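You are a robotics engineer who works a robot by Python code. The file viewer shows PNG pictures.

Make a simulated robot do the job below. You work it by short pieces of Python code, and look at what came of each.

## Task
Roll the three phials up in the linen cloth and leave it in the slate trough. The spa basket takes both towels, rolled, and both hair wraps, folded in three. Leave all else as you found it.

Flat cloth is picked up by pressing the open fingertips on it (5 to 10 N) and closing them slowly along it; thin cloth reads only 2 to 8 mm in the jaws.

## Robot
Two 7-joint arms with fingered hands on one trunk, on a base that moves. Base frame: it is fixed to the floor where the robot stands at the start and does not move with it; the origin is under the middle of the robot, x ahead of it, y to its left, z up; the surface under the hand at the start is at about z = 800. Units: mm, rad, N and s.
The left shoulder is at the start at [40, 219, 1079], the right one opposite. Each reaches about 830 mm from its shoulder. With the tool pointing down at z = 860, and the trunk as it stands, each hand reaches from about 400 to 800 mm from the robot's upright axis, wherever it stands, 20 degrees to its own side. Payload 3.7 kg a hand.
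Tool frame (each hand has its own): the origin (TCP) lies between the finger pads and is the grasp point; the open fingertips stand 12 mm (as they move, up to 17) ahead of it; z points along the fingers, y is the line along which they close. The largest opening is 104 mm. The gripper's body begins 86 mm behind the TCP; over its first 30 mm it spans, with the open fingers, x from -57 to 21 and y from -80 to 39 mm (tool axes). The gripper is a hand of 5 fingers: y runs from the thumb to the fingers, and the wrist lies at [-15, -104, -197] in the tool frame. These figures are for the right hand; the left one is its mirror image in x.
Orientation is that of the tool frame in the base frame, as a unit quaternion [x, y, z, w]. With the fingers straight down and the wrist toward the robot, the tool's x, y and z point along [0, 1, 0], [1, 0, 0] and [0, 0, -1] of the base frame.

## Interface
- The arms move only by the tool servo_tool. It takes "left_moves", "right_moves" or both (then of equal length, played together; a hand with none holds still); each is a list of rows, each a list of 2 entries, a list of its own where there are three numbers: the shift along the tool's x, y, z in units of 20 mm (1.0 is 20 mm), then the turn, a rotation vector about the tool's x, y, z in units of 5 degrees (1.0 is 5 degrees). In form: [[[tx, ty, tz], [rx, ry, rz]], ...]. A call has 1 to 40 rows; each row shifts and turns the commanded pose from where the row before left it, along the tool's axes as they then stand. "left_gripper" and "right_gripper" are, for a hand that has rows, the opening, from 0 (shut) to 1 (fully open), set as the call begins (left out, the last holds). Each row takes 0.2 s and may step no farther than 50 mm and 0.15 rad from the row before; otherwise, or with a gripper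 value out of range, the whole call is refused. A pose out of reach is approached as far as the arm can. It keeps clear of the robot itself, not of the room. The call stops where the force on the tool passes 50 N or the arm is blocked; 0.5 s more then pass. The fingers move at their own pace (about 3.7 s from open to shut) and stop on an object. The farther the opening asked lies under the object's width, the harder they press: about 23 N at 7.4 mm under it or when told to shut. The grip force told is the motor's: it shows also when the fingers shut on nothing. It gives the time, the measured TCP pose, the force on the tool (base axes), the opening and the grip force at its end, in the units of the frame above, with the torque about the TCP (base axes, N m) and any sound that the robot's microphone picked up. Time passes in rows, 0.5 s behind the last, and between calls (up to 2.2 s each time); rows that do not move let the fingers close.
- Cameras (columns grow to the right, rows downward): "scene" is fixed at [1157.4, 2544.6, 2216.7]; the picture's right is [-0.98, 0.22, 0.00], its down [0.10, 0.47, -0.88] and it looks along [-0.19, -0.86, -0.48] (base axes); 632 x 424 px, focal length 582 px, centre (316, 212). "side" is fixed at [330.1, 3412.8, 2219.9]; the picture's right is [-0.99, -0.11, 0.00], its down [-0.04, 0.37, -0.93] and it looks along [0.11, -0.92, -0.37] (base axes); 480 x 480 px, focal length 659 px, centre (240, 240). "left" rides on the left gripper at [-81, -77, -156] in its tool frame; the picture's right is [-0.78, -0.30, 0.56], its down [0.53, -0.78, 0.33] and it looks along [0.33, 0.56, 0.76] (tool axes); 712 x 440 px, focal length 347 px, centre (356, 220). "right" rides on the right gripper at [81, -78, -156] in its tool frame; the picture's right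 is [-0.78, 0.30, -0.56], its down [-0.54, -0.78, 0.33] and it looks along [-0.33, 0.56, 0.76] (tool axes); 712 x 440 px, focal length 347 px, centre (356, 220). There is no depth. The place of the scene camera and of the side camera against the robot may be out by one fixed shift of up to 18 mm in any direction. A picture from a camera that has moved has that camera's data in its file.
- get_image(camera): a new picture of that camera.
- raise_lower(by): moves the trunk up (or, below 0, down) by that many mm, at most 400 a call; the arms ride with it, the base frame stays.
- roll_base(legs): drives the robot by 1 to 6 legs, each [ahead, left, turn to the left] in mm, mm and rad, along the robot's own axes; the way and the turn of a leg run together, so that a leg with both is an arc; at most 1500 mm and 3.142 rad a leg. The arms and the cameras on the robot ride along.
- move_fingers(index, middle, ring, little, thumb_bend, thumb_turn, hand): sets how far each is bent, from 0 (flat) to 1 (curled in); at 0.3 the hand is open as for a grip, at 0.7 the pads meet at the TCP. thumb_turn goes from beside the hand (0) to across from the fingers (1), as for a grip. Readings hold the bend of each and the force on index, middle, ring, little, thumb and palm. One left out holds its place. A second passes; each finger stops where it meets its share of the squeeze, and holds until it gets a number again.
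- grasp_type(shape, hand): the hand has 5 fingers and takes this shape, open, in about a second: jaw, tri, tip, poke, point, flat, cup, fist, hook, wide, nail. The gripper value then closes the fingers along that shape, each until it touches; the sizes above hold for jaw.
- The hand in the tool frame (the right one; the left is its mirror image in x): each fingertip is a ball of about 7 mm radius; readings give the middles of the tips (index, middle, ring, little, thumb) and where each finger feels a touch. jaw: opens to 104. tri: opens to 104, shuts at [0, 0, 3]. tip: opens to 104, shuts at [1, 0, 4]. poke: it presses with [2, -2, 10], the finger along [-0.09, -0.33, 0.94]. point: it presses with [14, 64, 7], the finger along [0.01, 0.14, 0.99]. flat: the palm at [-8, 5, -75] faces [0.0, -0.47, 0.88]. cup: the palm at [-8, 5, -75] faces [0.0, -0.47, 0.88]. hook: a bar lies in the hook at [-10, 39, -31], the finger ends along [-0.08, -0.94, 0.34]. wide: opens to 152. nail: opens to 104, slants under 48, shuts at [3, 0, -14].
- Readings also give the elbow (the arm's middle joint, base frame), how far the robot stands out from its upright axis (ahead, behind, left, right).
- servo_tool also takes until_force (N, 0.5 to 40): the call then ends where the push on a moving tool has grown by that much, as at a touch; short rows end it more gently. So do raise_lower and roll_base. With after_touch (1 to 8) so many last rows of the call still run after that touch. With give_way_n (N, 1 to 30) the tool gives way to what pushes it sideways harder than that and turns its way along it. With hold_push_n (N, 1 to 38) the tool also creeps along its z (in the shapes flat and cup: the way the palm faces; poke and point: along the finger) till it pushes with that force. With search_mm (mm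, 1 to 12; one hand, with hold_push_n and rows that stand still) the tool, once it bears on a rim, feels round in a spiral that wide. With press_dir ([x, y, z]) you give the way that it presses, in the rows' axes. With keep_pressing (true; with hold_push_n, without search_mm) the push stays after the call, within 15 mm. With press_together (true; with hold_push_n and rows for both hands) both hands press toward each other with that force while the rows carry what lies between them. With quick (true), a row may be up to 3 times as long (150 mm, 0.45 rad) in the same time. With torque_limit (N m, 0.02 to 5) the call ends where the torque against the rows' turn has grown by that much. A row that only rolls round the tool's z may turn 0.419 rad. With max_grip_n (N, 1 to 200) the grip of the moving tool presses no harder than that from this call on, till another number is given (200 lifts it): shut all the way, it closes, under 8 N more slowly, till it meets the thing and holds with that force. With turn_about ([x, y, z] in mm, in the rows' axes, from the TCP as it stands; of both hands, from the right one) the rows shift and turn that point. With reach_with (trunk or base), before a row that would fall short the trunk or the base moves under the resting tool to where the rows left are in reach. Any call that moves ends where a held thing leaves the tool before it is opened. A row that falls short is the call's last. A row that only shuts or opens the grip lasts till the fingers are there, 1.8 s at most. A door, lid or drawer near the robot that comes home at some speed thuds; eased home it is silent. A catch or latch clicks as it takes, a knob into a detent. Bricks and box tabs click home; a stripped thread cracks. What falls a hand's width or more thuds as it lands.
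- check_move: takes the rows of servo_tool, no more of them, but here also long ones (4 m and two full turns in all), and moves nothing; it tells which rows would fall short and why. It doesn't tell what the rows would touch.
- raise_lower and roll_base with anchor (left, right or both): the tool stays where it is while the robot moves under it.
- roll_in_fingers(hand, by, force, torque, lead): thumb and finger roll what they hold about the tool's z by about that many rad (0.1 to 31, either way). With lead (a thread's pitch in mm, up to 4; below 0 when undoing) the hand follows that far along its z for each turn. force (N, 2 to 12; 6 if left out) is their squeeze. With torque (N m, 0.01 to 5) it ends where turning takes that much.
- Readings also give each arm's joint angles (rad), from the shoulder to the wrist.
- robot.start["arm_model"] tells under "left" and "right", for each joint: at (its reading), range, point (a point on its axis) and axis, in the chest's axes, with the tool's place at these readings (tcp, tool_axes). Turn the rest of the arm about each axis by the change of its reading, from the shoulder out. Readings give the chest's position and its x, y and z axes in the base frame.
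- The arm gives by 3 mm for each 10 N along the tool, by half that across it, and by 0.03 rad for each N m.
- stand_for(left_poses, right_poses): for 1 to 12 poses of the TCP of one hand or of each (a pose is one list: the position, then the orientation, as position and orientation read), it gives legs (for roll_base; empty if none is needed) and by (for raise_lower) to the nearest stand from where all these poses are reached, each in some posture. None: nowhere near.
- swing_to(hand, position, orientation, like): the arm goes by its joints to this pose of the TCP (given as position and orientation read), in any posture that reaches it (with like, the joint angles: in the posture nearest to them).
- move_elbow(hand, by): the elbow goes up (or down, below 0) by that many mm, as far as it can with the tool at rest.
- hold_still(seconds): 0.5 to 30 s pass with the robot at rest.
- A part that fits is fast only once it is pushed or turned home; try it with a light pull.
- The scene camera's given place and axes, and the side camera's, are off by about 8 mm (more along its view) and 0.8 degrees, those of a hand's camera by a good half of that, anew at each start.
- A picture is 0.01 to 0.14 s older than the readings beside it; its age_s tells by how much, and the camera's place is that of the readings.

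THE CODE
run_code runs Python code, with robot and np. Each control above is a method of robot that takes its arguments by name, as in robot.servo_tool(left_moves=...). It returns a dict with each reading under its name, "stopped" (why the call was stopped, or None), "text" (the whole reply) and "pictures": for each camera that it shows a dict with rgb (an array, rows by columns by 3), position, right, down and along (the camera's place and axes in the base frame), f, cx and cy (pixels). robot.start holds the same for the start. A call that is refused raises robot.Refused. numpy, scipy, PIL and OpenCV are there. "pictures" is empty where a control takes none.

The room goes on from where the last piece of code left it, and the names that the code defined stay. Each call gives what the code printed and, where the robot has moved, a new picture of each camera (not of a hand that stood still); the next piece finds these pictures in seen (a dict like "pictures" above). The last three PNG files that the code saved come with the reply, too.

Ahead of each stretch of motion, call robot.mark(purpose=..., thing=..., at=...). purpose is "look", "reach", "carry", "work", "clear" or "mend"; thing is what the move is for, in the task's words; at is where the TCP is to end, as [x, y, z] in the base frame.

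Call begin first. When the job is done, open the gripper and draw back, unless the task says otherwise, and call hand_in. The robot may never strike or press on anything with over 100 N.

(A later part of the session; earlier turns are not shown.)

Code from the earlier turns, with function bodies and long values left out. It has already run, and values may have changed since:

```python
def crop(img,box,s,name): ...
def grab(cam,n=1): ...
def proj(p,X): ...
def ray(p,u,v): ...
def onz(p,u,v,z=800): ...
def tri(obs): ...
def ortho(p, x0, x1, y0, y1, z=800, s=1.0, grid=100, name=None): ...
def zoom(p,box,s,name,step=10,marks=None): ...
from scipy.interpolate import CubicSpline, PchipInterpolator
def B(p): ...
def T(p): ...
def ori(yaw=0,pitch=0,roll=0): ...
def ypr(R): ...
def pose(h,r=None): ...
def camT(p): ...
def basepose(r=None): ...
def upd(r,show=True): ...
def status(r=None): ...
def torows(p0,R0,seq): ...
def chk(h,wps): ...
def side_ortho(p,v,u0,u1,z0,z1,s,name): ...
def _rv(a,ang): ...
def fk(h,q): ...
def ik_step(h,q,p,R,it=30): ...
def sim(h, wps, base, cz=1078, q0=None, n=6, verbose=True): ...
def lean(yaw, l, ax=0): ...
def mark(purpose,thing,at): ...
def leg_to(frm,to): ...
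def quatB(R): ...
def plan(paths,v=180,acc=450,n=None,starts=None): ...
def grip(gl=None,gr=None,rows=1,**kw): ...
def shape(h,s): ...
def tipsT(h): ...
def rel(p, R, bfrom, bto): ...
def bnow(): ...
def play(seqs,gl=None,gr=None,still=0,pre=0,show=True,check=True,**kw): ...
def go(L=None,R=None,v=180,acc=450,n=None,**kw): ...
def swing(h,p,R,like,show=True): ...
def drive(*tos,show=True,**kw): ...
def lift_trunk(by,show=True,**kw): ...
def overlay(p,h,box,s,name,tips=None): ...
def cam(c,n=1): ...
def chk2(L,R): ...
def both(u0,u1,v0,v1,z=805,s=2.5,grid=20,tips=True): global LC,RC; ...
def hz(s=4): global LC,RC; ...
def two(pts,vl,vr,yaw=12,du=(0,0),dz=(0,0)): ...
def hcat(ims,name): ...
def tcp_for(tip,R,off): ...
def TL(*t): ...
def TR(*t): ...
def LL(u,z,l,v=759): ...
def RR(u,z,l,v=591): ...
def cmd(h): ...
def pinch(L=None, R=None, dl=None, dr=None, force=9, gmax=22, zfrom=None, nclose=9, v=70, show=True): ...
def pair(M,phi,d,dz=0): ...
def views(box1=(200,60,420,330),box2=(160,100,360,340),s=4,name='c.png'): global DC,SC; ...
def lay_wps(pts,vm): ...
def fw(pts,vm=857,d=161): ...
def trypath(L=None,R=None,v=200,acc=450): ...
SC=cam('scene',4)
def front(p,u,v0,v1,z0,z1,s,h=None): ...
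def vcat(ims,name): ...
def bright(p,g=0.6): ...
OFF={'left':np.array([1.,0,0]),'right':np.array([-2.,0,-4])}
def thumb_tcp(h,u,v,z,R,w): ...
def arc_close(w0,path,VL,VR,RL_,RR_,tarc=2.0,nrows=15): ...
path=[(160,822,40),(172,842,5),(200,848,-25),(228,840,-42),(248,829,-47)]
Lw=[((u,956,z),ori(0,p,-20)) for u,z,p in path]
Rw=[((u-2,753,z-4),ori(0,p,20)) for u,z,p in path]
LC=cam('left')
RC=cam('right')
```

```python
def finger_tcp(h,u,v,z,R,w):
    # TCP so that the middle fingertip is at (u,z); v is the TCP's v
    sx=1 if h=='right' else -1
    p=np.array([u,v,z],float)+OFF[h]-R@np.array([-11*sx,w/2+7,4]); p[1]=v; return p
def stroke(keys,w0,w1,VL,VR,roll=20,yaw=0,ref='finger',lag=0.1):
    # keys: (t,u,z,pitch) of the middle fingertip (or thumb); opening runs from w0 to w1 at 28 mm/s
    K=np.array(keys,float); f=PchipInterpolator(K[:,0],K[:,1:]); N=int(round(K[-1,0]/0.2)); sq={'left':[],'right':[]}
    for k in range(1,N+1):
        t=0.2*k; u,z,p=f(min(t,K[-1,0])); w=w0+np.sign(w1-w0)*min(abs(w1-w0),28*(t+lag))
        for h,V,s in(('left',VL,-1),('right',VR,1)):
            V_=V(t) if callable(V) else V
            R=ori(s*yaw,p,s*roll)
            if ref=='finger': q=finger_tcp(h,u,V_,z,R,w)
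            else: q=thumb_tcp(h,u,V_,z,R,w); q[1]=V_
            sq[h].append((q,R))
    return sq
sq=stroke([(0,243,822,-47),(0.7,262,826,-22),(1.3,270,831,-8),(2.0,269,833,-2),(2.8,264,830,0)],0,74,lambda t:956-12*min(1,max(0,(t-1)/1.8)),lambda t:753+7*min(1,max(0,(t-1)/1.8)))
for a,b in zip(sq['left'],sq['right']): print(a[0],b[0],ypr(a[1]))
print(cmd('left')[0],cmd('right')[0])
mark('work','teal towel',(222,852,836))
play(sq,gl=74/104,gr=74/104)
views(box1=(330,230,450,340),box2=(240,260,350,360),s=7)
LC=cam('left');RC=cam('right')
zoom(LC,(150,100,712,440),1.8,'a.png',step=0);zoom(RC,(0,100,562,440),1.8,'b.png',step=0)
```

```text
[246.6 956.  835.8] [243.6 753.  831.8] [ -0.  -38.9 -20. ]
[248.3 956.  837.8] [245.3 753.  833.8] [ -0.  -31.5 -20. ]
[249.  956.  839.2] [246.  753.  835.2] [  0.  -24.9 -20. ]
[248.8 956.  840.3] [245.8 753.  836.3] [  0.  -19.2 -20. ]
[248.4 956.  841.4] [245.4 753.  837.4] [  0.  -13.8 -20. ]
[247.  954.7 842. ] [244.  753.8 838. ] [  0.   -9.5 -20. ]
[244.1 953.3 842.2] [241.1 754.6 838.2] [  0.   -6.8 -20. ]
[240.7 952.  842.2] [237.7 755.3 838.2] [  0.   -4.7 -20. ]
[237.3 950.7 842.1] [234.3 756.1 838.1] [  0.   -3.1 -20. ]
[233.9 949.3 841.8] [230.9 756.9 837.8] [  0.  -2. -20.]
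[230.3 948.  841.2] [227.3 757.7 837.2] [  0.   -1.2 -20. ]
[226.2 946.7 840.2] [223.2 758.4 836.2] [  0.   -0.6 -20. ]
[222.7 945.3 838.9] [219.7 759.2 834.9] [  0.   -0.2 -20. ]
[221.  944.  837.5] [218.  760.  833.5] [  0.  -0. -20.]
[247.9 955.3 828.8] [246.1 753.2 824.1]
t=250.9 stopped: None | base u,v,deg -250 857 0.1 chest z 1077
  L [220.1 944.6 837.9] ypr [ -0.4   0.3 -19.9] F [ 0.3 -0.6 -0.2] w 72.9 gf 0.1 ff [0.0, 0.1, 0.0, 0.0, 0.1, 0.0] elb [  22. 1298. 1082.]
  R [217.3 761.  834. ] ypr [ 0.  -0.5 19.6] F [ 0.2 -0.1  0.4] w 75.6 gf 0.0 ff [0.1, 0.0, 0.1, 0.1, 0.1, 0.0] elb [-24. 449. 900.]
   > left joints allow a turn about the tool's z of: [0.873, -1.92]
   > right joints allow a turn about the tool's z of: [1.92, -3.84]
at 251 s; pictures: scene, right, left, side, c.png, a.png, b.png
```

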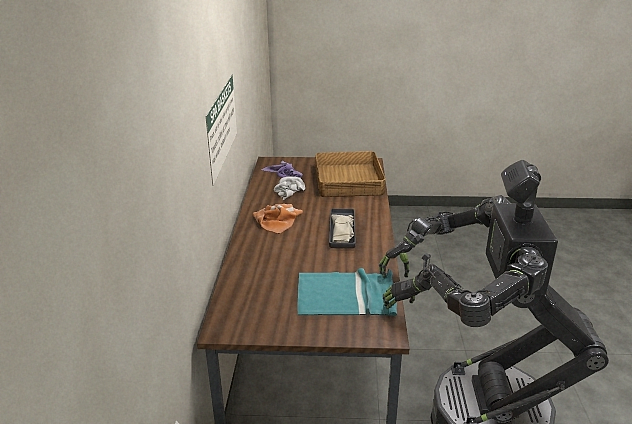

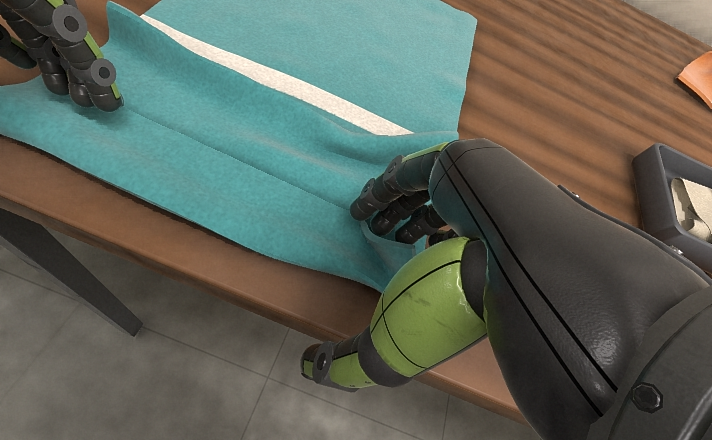

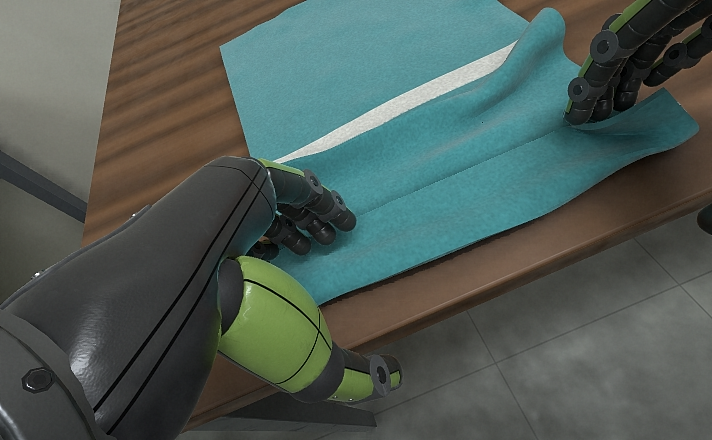

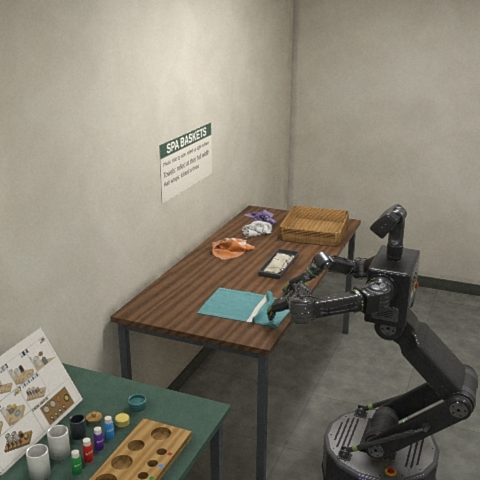

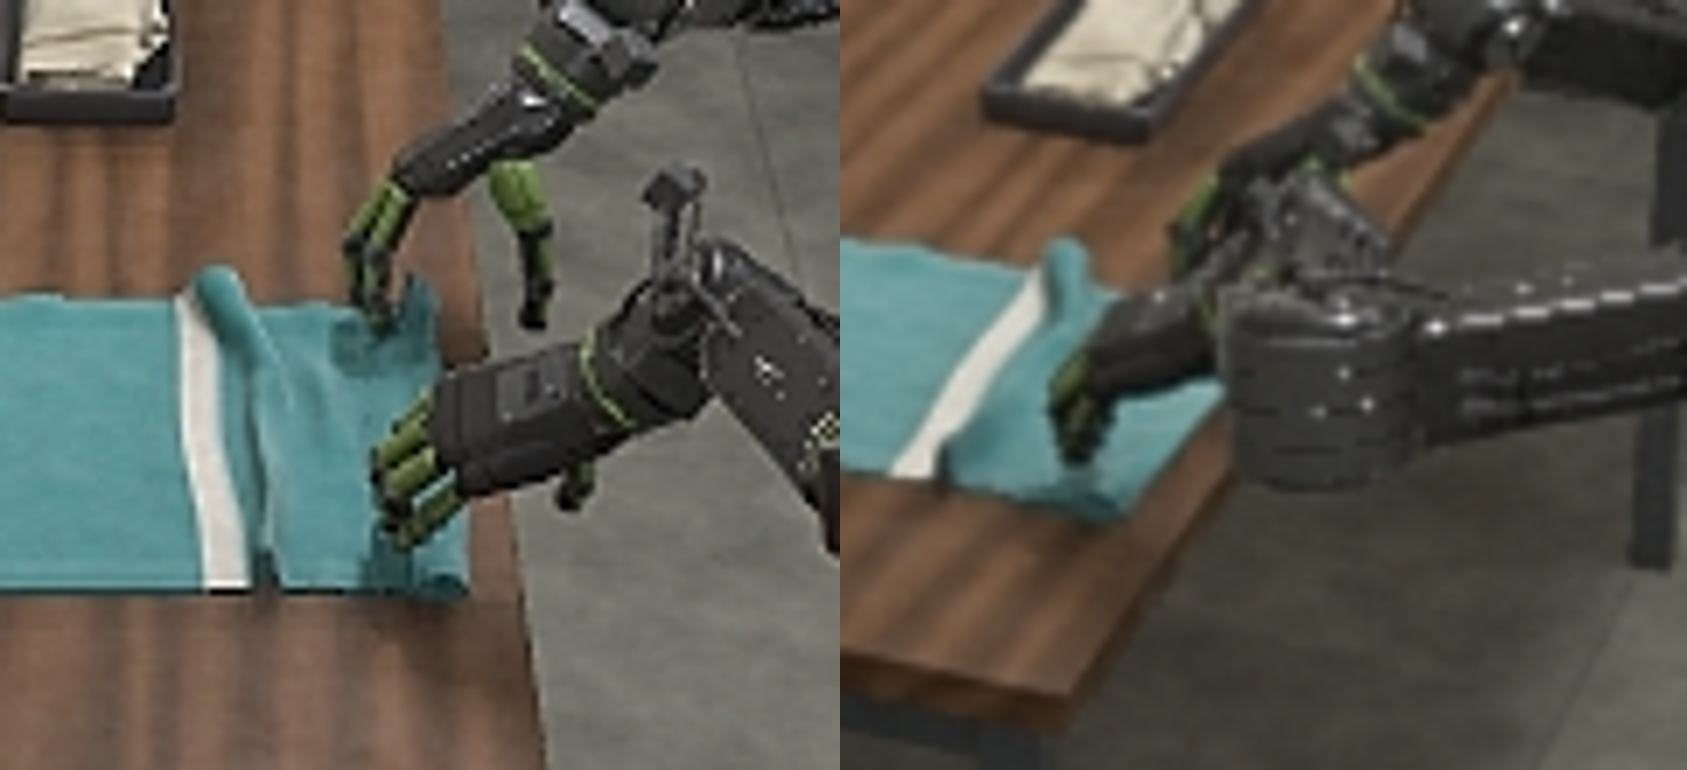

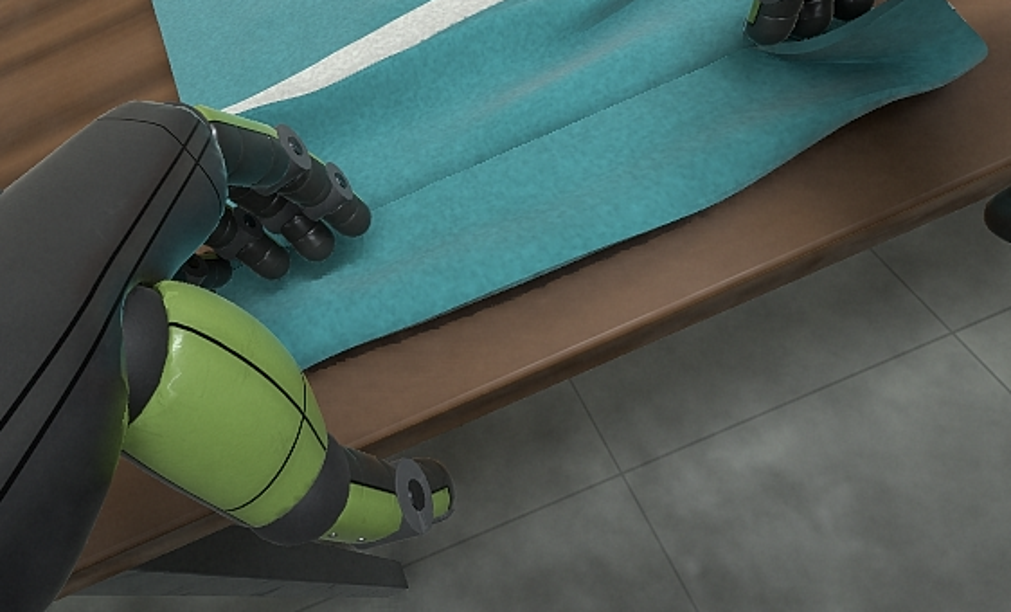

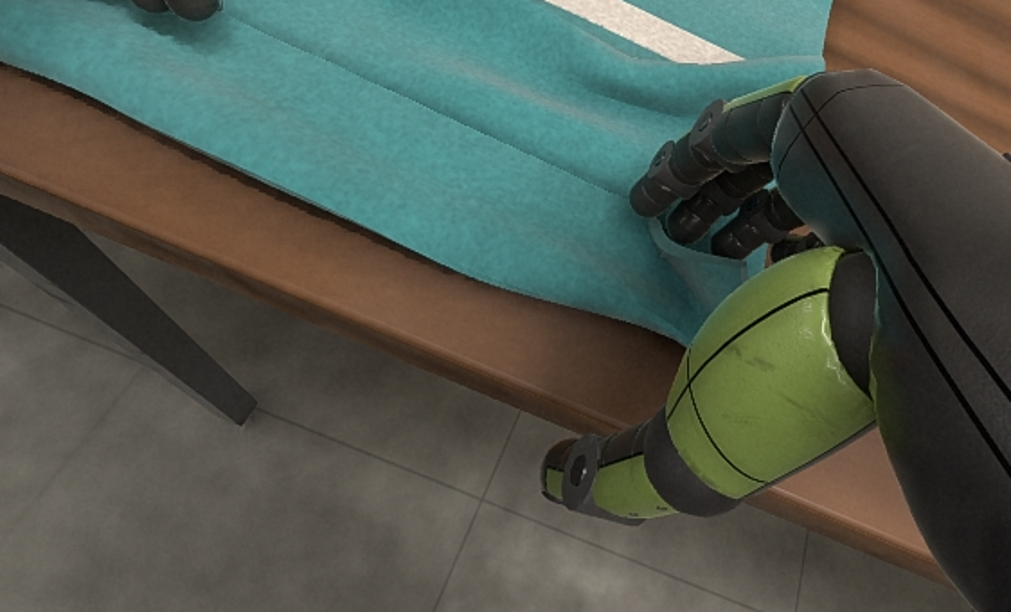

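```python
both(180,400,680,1020,810,3.0)
ortho(SC,170,420,680,1030,808,3,grid=20,name='c.png')
print(tipsT('left'),tipsT('right'))
```

```text
[[264.  937.3 836.2]
 [263.9 953.5 830.4]
 [265.4 970.3 828.9]
 [266.3 989.9 836.5]
 [174.8 943.4 834.1]] [[261.3 767.8 832.9]
 [260.5 752.7 826.1]
 [261.9 734.4 824. ]
 [262.8 715.5 831.7]
 [172.6 761.4 831.4]]
at 251 s; pictures: a.png, b.png, c.png
```

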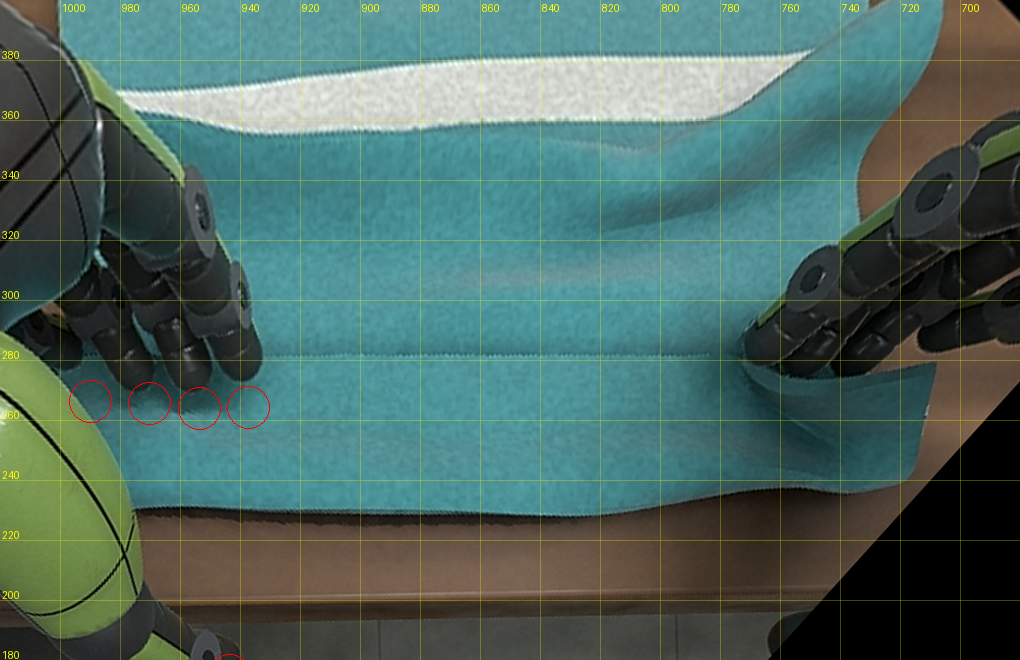

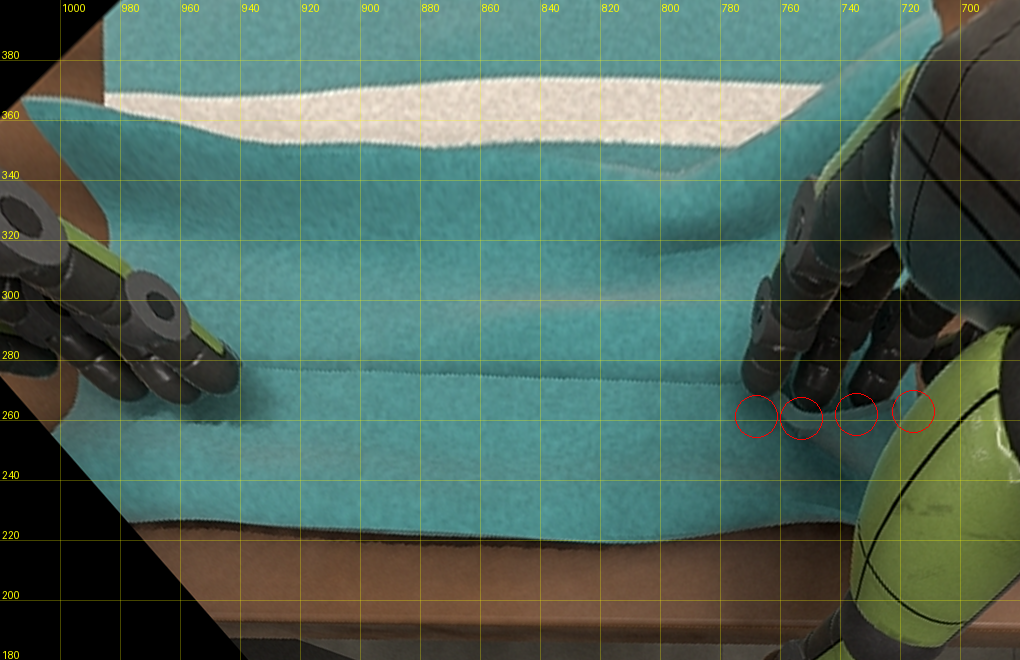

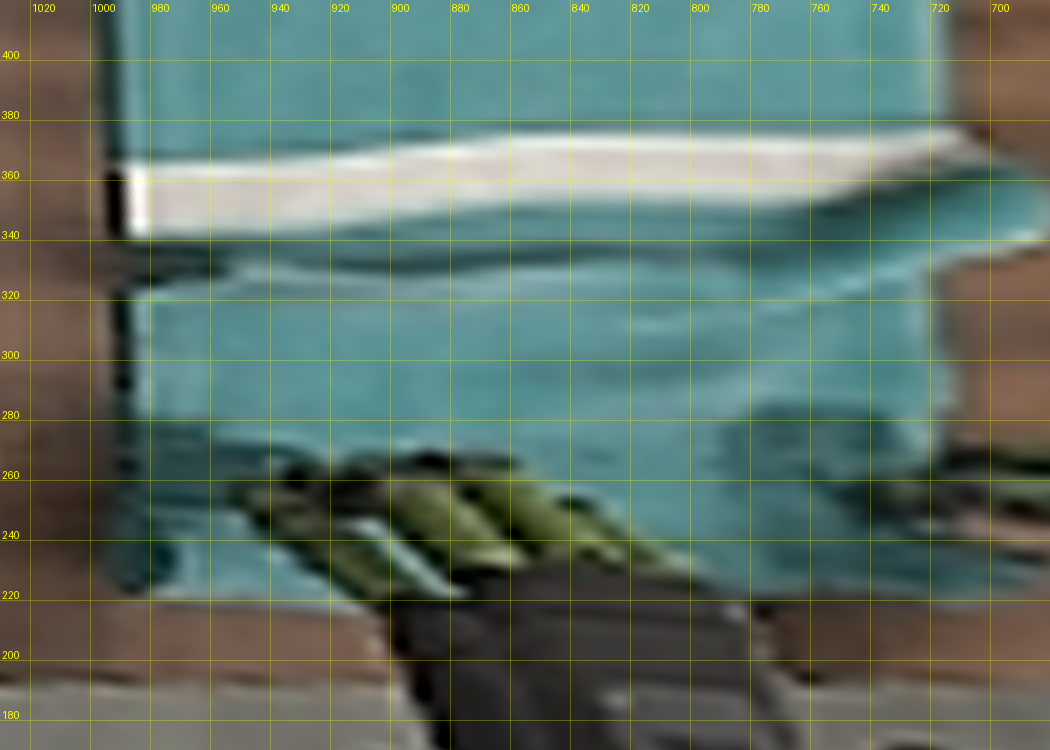

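```python
OFF['left']=np.array([5.,0,0]); OFF['right']=np.array([-1.,0,-3])
def fp(u,z,pitch,w,VL,VR,roll=10,du=(0,0)):
    RL_=ori(0,pitch,-roll);RR_=ori(0,pitch,roll)
    return (finger_tcp('left',u+du[0],VL,z,RL_,w),RL_),(finger_tcp('right',u+du[1],VR,z,RR_,w),RR_)
w=75
P1=fp(283,831,0,w,948,757,15);P2=fp(288,824,0,w,951,756,10);P3=fp(286,815,0,w,951,756,10)
mark('mend','teal towel',(200,853,818))
go(L=[P1[0],P2[0],P3[0]],R=[P1[1],P2[1],P3[1]],v=80)
play({'left':[],'right':[]},still=4,hold_push_n=3)
print(tipsT('left'),tipsT('right'))
both(180,400,680,1020,810,3.0)
```

```text
t=252.4 stopped: None | base u,v,deg -250 857 0.1 chest z 1076
  L [246.7 950.  820.9] ypr [ -0.3   0.7 -10.1] F [ 0.2 -0.4  0.2] w 72.9 gf 0.1 ff [0.0, 0.0, 0.1, 0.1, 0.1, 0.0] elb [  47. 1268. 1091.]
  R [240.7 755.1 818. ] ypr [-0.1 -0.5  9.6] F [0.5 0.  0.9] w 75.6 gf 0.1 ff [0.0, 0.0, 0.1, 0.0, 0.0, 0.0] elb [  1. 470. 905.]
   > left joints allow a turn about the tool's z of: [0.698, -1.92]
   > right joints allow a turn about the tool's z of: [1.92, -3.84]
t=253.4 stopped: None | base u,v,deg -250 857 0.1 chest z 1076
  L [246.9 949.3 818.5] ypr [ -0.4   0.9 -10. ] F [ 0.  -0.1  2.9] w 72.9 gf 0.1 ff [0.0, 0.0, 0.0, 0.0, 0.0, 0.0] elb [  48. 1267. 1089.]
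  R [240.9 755.3 817. ] ypr [-0.2 -0.5  9.6] F [ 1.1 -0.2  2.2] w 75.2 gf 0.1 ff [0.1, 0.0, 0.0, 0.0, 0.0, 0.0] elb [  1. 470. 905.]
   > left joints allow a turn about the tool's z of: [0.698, -1.92]
   > right joints allow a turn about the tool's z of: [1.92, -3.84]
[[290.8 942.4 816.1]
 [290.8 959.4 813.2]
 [292.2 976.2 814.6]
 [293.1 994.2 825.4]
 [201.6 948.8 814.1]] [[285.  761.8 814.7]
 [284.7 745.4 810.5]
 [285.5 727.3 811.8]
 [286.3 710.  822.7]
 [196.3 755.4 814.4]]
at 253 s; pictures: scene, right, left, side, a.png, b.png
```

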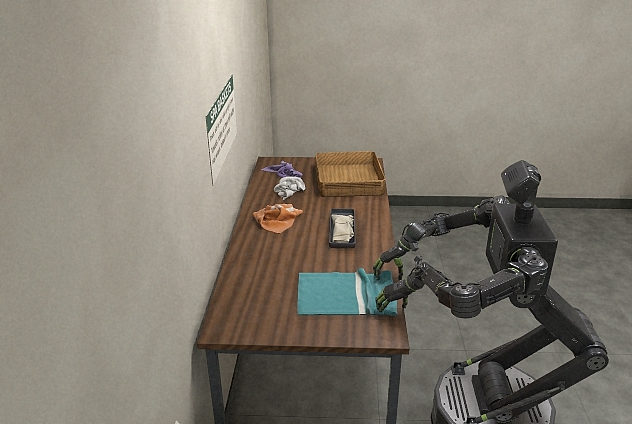

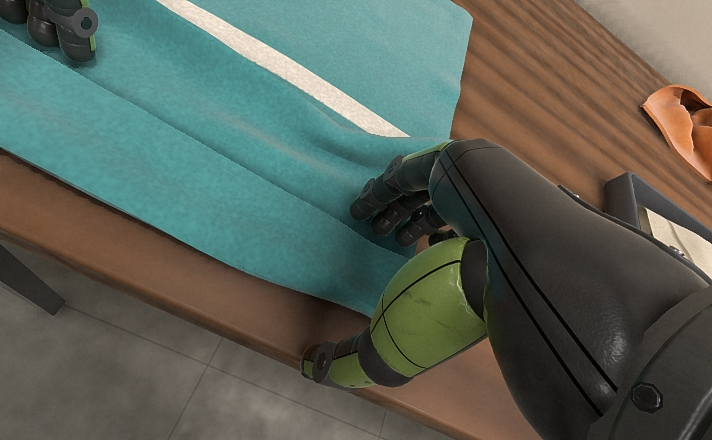

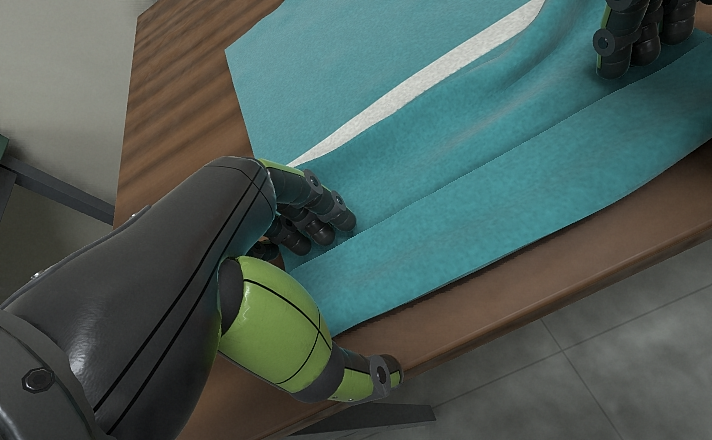

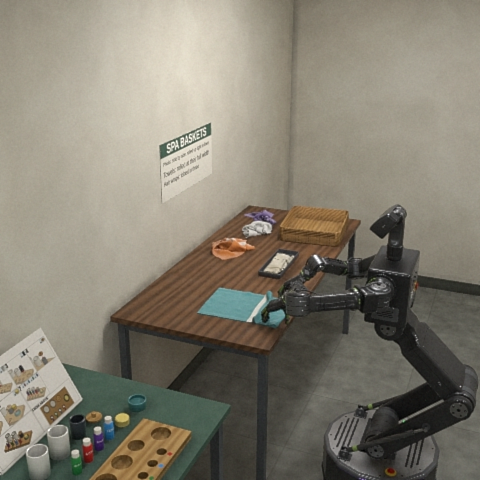

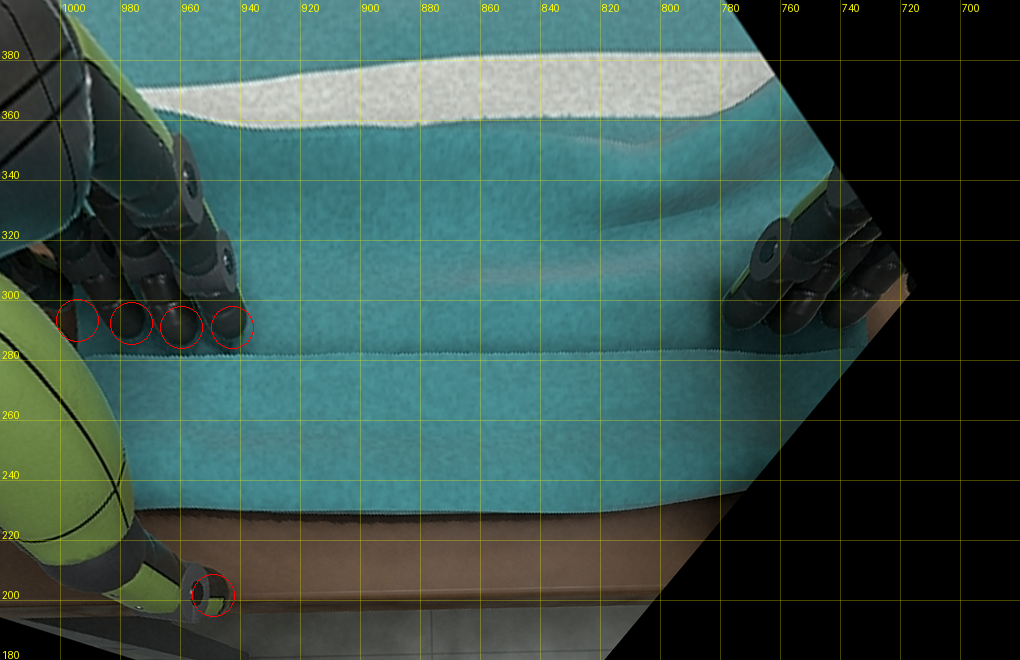

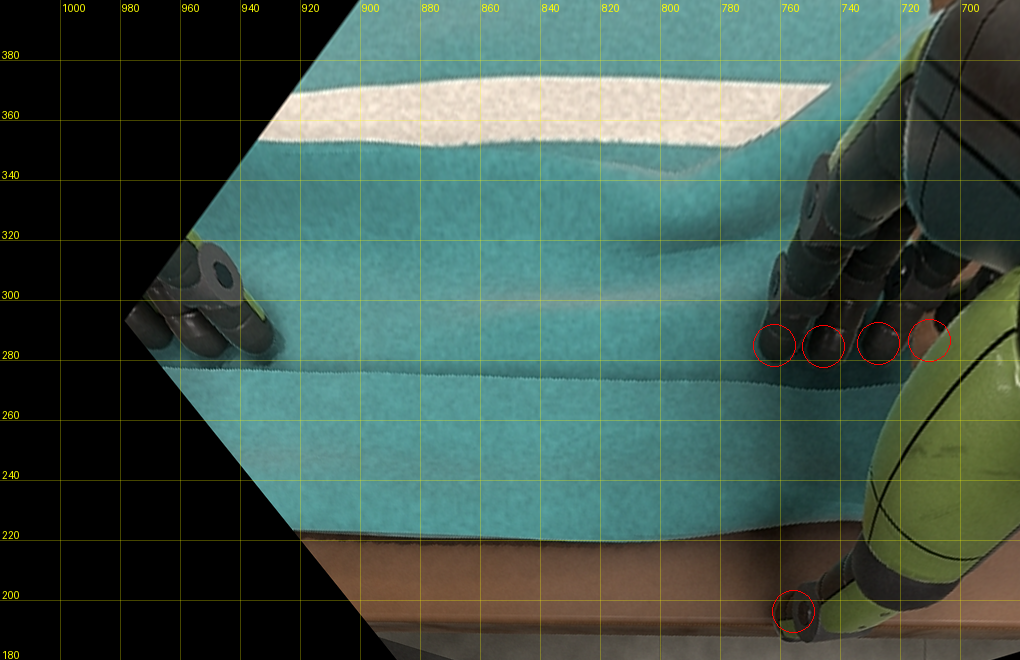

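```python
sq=stroke([(0,286,812.5,0),(0.6,274,812.5,0),(1.2,256,812.5,5),(1.8,246,812.5,12),(2.0,244,812.5,13)],75,75,950,756,roll=10)
print(cmd('left')[0],cmd('right')[0]); print(sq['left'][0][0],sq['right'][0][0])
play(sq,hold_push_n=3)
print(tipsT('left'),tipsT('right'))
both(140,400,680,1020,810,3.0)
views(box1=(330,230,450,340),box2=(240,260,350,360),s=7)
```

```text
[246.9 949.3 817.6] [240.9 755.3 817. ]
[243.1 950.  818.3] [237.1 756.  815.3]
t=255.9 stopped: None | base u,v,deg -250 857 0.1 chest z 1076
  L [204.5 950.2 806.9] ypr [ -0.6  13.5 -10.1] F [ 1.1 -0.4  1.9] w 73.3 gf 0.0 ff [0.0, 0.0, 0.0, 0.1, 0.1, 0.0] elb [  35. 1282. 1053.]
  R [197.7 755.5 807. ] ypr [ 0.1 12.7  9.6] F [ 0.9 -0.1  1.1] w 74.9 gf 0.0 ff [0.0, 0.0, 0.0, 0.0, 0.0, 0.1] elb [-46. 446. 882.]
   > left joints allow a turn about the tool's z of: [6.283, -1.396]
   > right joints allow a turn about the tool's z of: [0.698, -4.363]
[[247.9 943.2 814.1]
 [249.3 960.5 811.6]
 [249.7 976.9 812.9]
 [248.2 995.  823.6]
 [161.2 949.8 792.7]] [[241.1 762.2 814.8]
 [241.  744.2 812.7]
 [241.7 728.8 812.4]
 [240.8 710.4 822.9]
 [154.9 755.3 794.3]]
at 256 s; pictures: scene, right, left, side, a.png, b.png, c.png
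```

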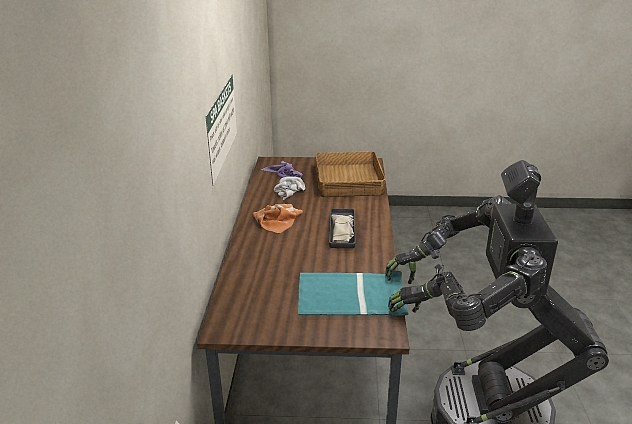

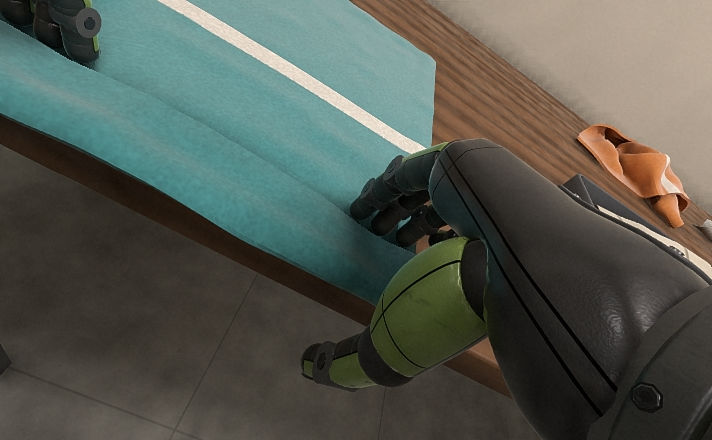

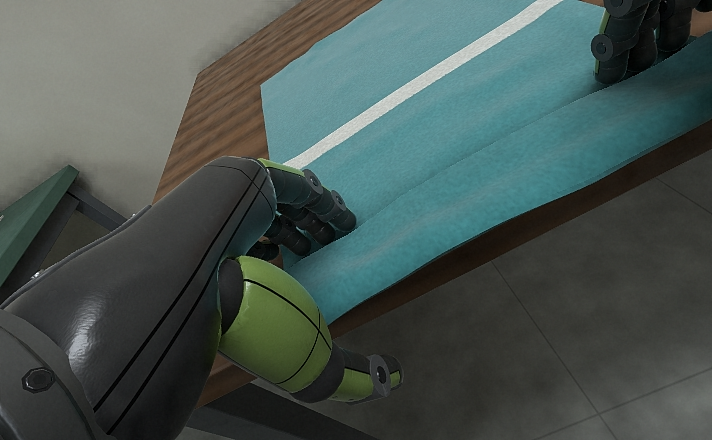

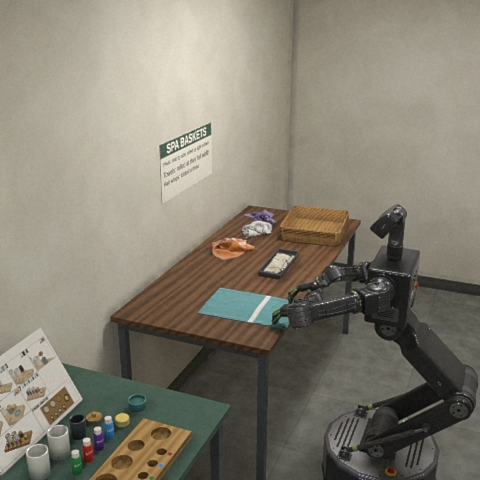

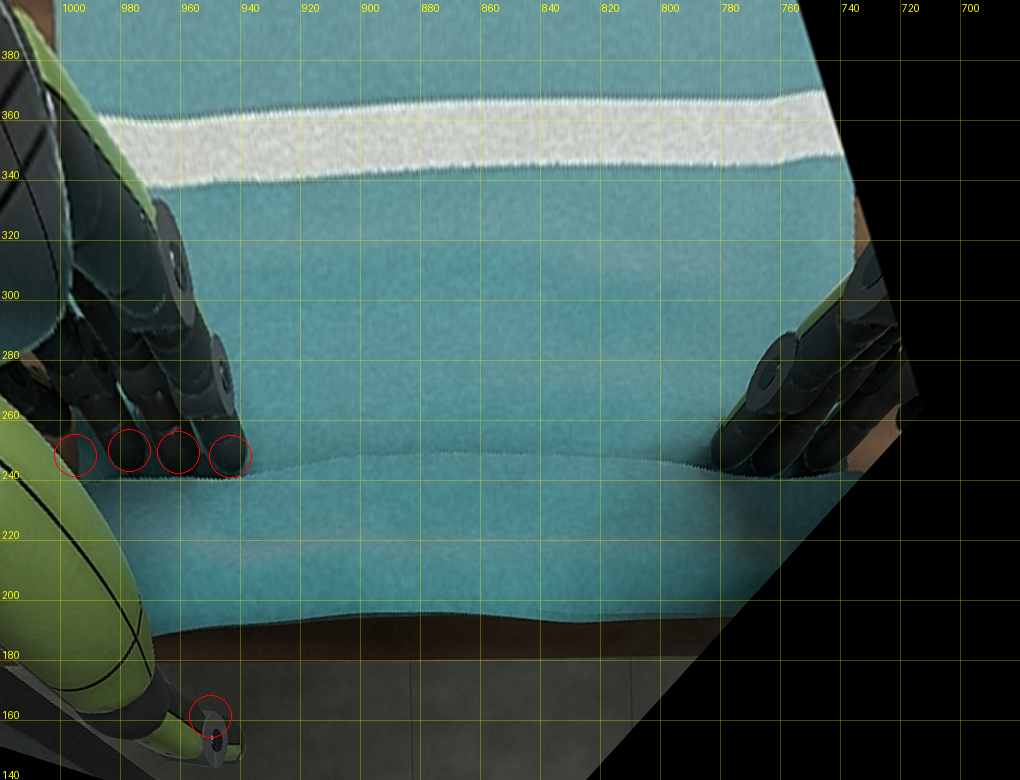

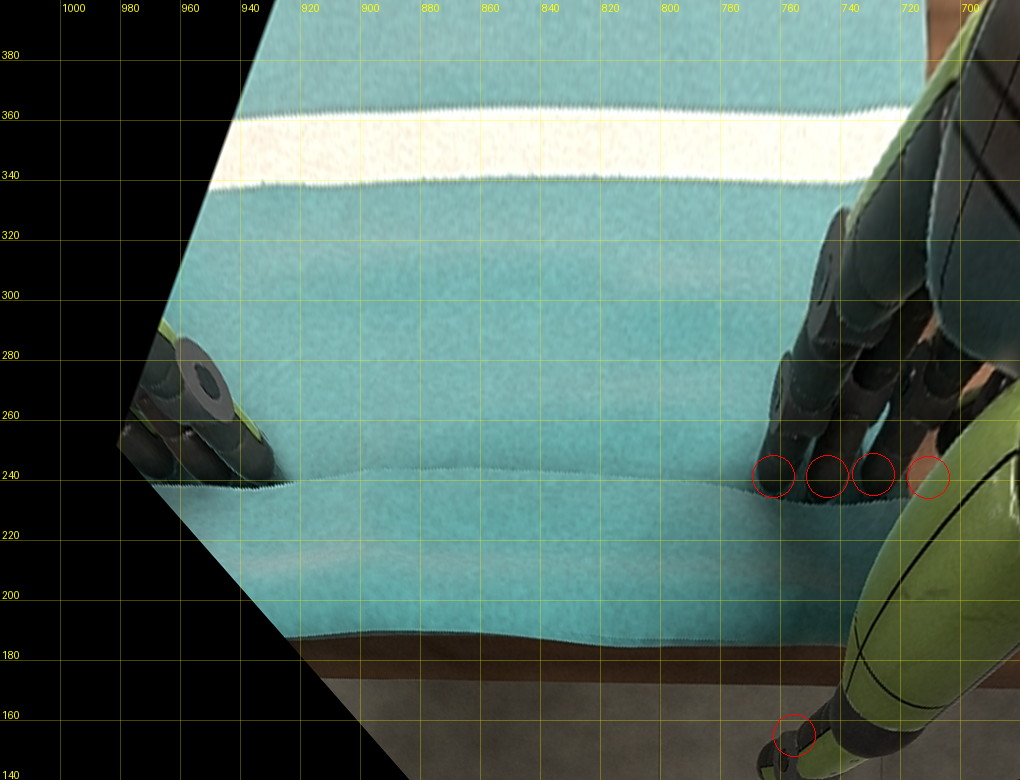

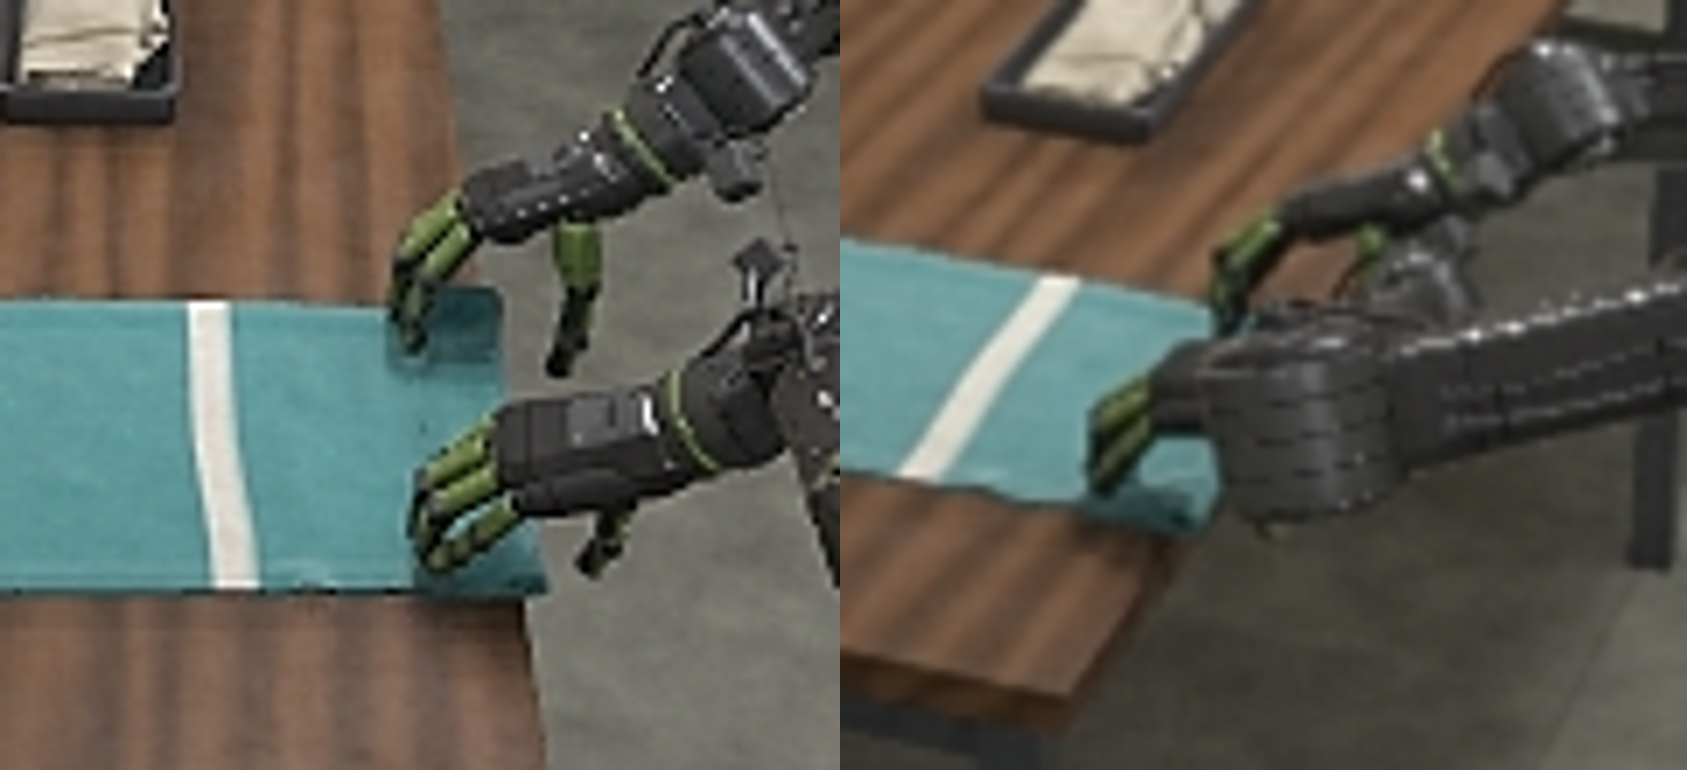

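```python
keys=[(0,243,813.5,13),(0.6,243,813.5,16),(0.8,243,813.5,14),(1.0,243,813.5,8),(1.2,243,813.5,0),(1.4,243,813.5,-8),(1.6,243.5,813.5,-15),(1.8,244,813.5,-21),(2.0,245,814,-25),(2.2,246,814,-27)]
sq=stroke(keys,74,20,950,756,roll=10)
for k,(p,R) in enumerate(sq['left']):
    w=max(20,74-28*(0.2*(k+1)+0.1)); print(k,w,(p+R@[0,-(w/2+7.5),3]-OFF['left']).round(1))
mark('work','teal towel',(232,853,826))
play(sq,gl=20/104,gr=20/104)
print(tipsT('left'),tipsT('right'))
views(box1=(330,230,450,340),box2=(240,260,350,360),s=7)
LC=cam('left');RC=cam('right')
zoom(LC,(150,50,712,440),1.8,'a.png',step=0);zoom(RC,(0,50,562,440),1.8,'b.png',step=0)
```

```text
0 65.6 [164.9 949.5 795.4]
1 60.0 [170.6 949.5 795.9]
2 54.4 [176.  949.5 797.3]
3 48.8 [180.9 949.5 801. ]
4 43.199999999999996 [185.5 949.5 808.3]
5 37.599999999999994 [190.9 949.5 816.4]
6 31.999999999999993 [197.4 949.5 822.8]
7 26.39999999999999 [204.7 949.5 826.9]
8 20.799999999999997 [212.1 949.5 828.9]
9 20 [215.  949.5 831.2]
10 20 [216.6 949.5 832.2]
t=258.5 stopped: None | base u,v,deg -250 857 0.1 chest z 1075
  L [238.5 949.6 826.7] ypr [ -0.8 -26.7 -10.1] F [ 0.2 -0.6 -0.1] w 11.9 gf 0.3 ff [0.0, 0.0, 0.0, 0.0, 0.1, 0.0] elb [  67. 1237. 1101.]
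  R [232.8 756.8 824. ] ypr [  0.1 -27.4   9.5] F [0.  0.2 0.4] w 13.2 gf 0.1 ff [0.0, 0.1, 0.0, 0.0, 0.0, 0.1] elb [ 43. 512. 928.]
   > left joints allow a turn about the tool's z of: [2.269, -1.92]
   > right joints allow a turn about the tool's z of: [1.92, -2.094]
[[247.2 943.  819.1]
 [246.8 959.4 817.3]
 [243.  977.1 819. ]
 [249.1 992.8 826.3]
 [224.3 949.  830.3]] [[241.4 762.5 816.3]
 [241.7 747.3 814.3]
 [236.1 729.5 816.3]
 [242.1 713.1 824.6]
 [218.3 757.3 830.1]]
at 259 s; pictures: scene, right, left, side, c.png, a.png, b.png
```

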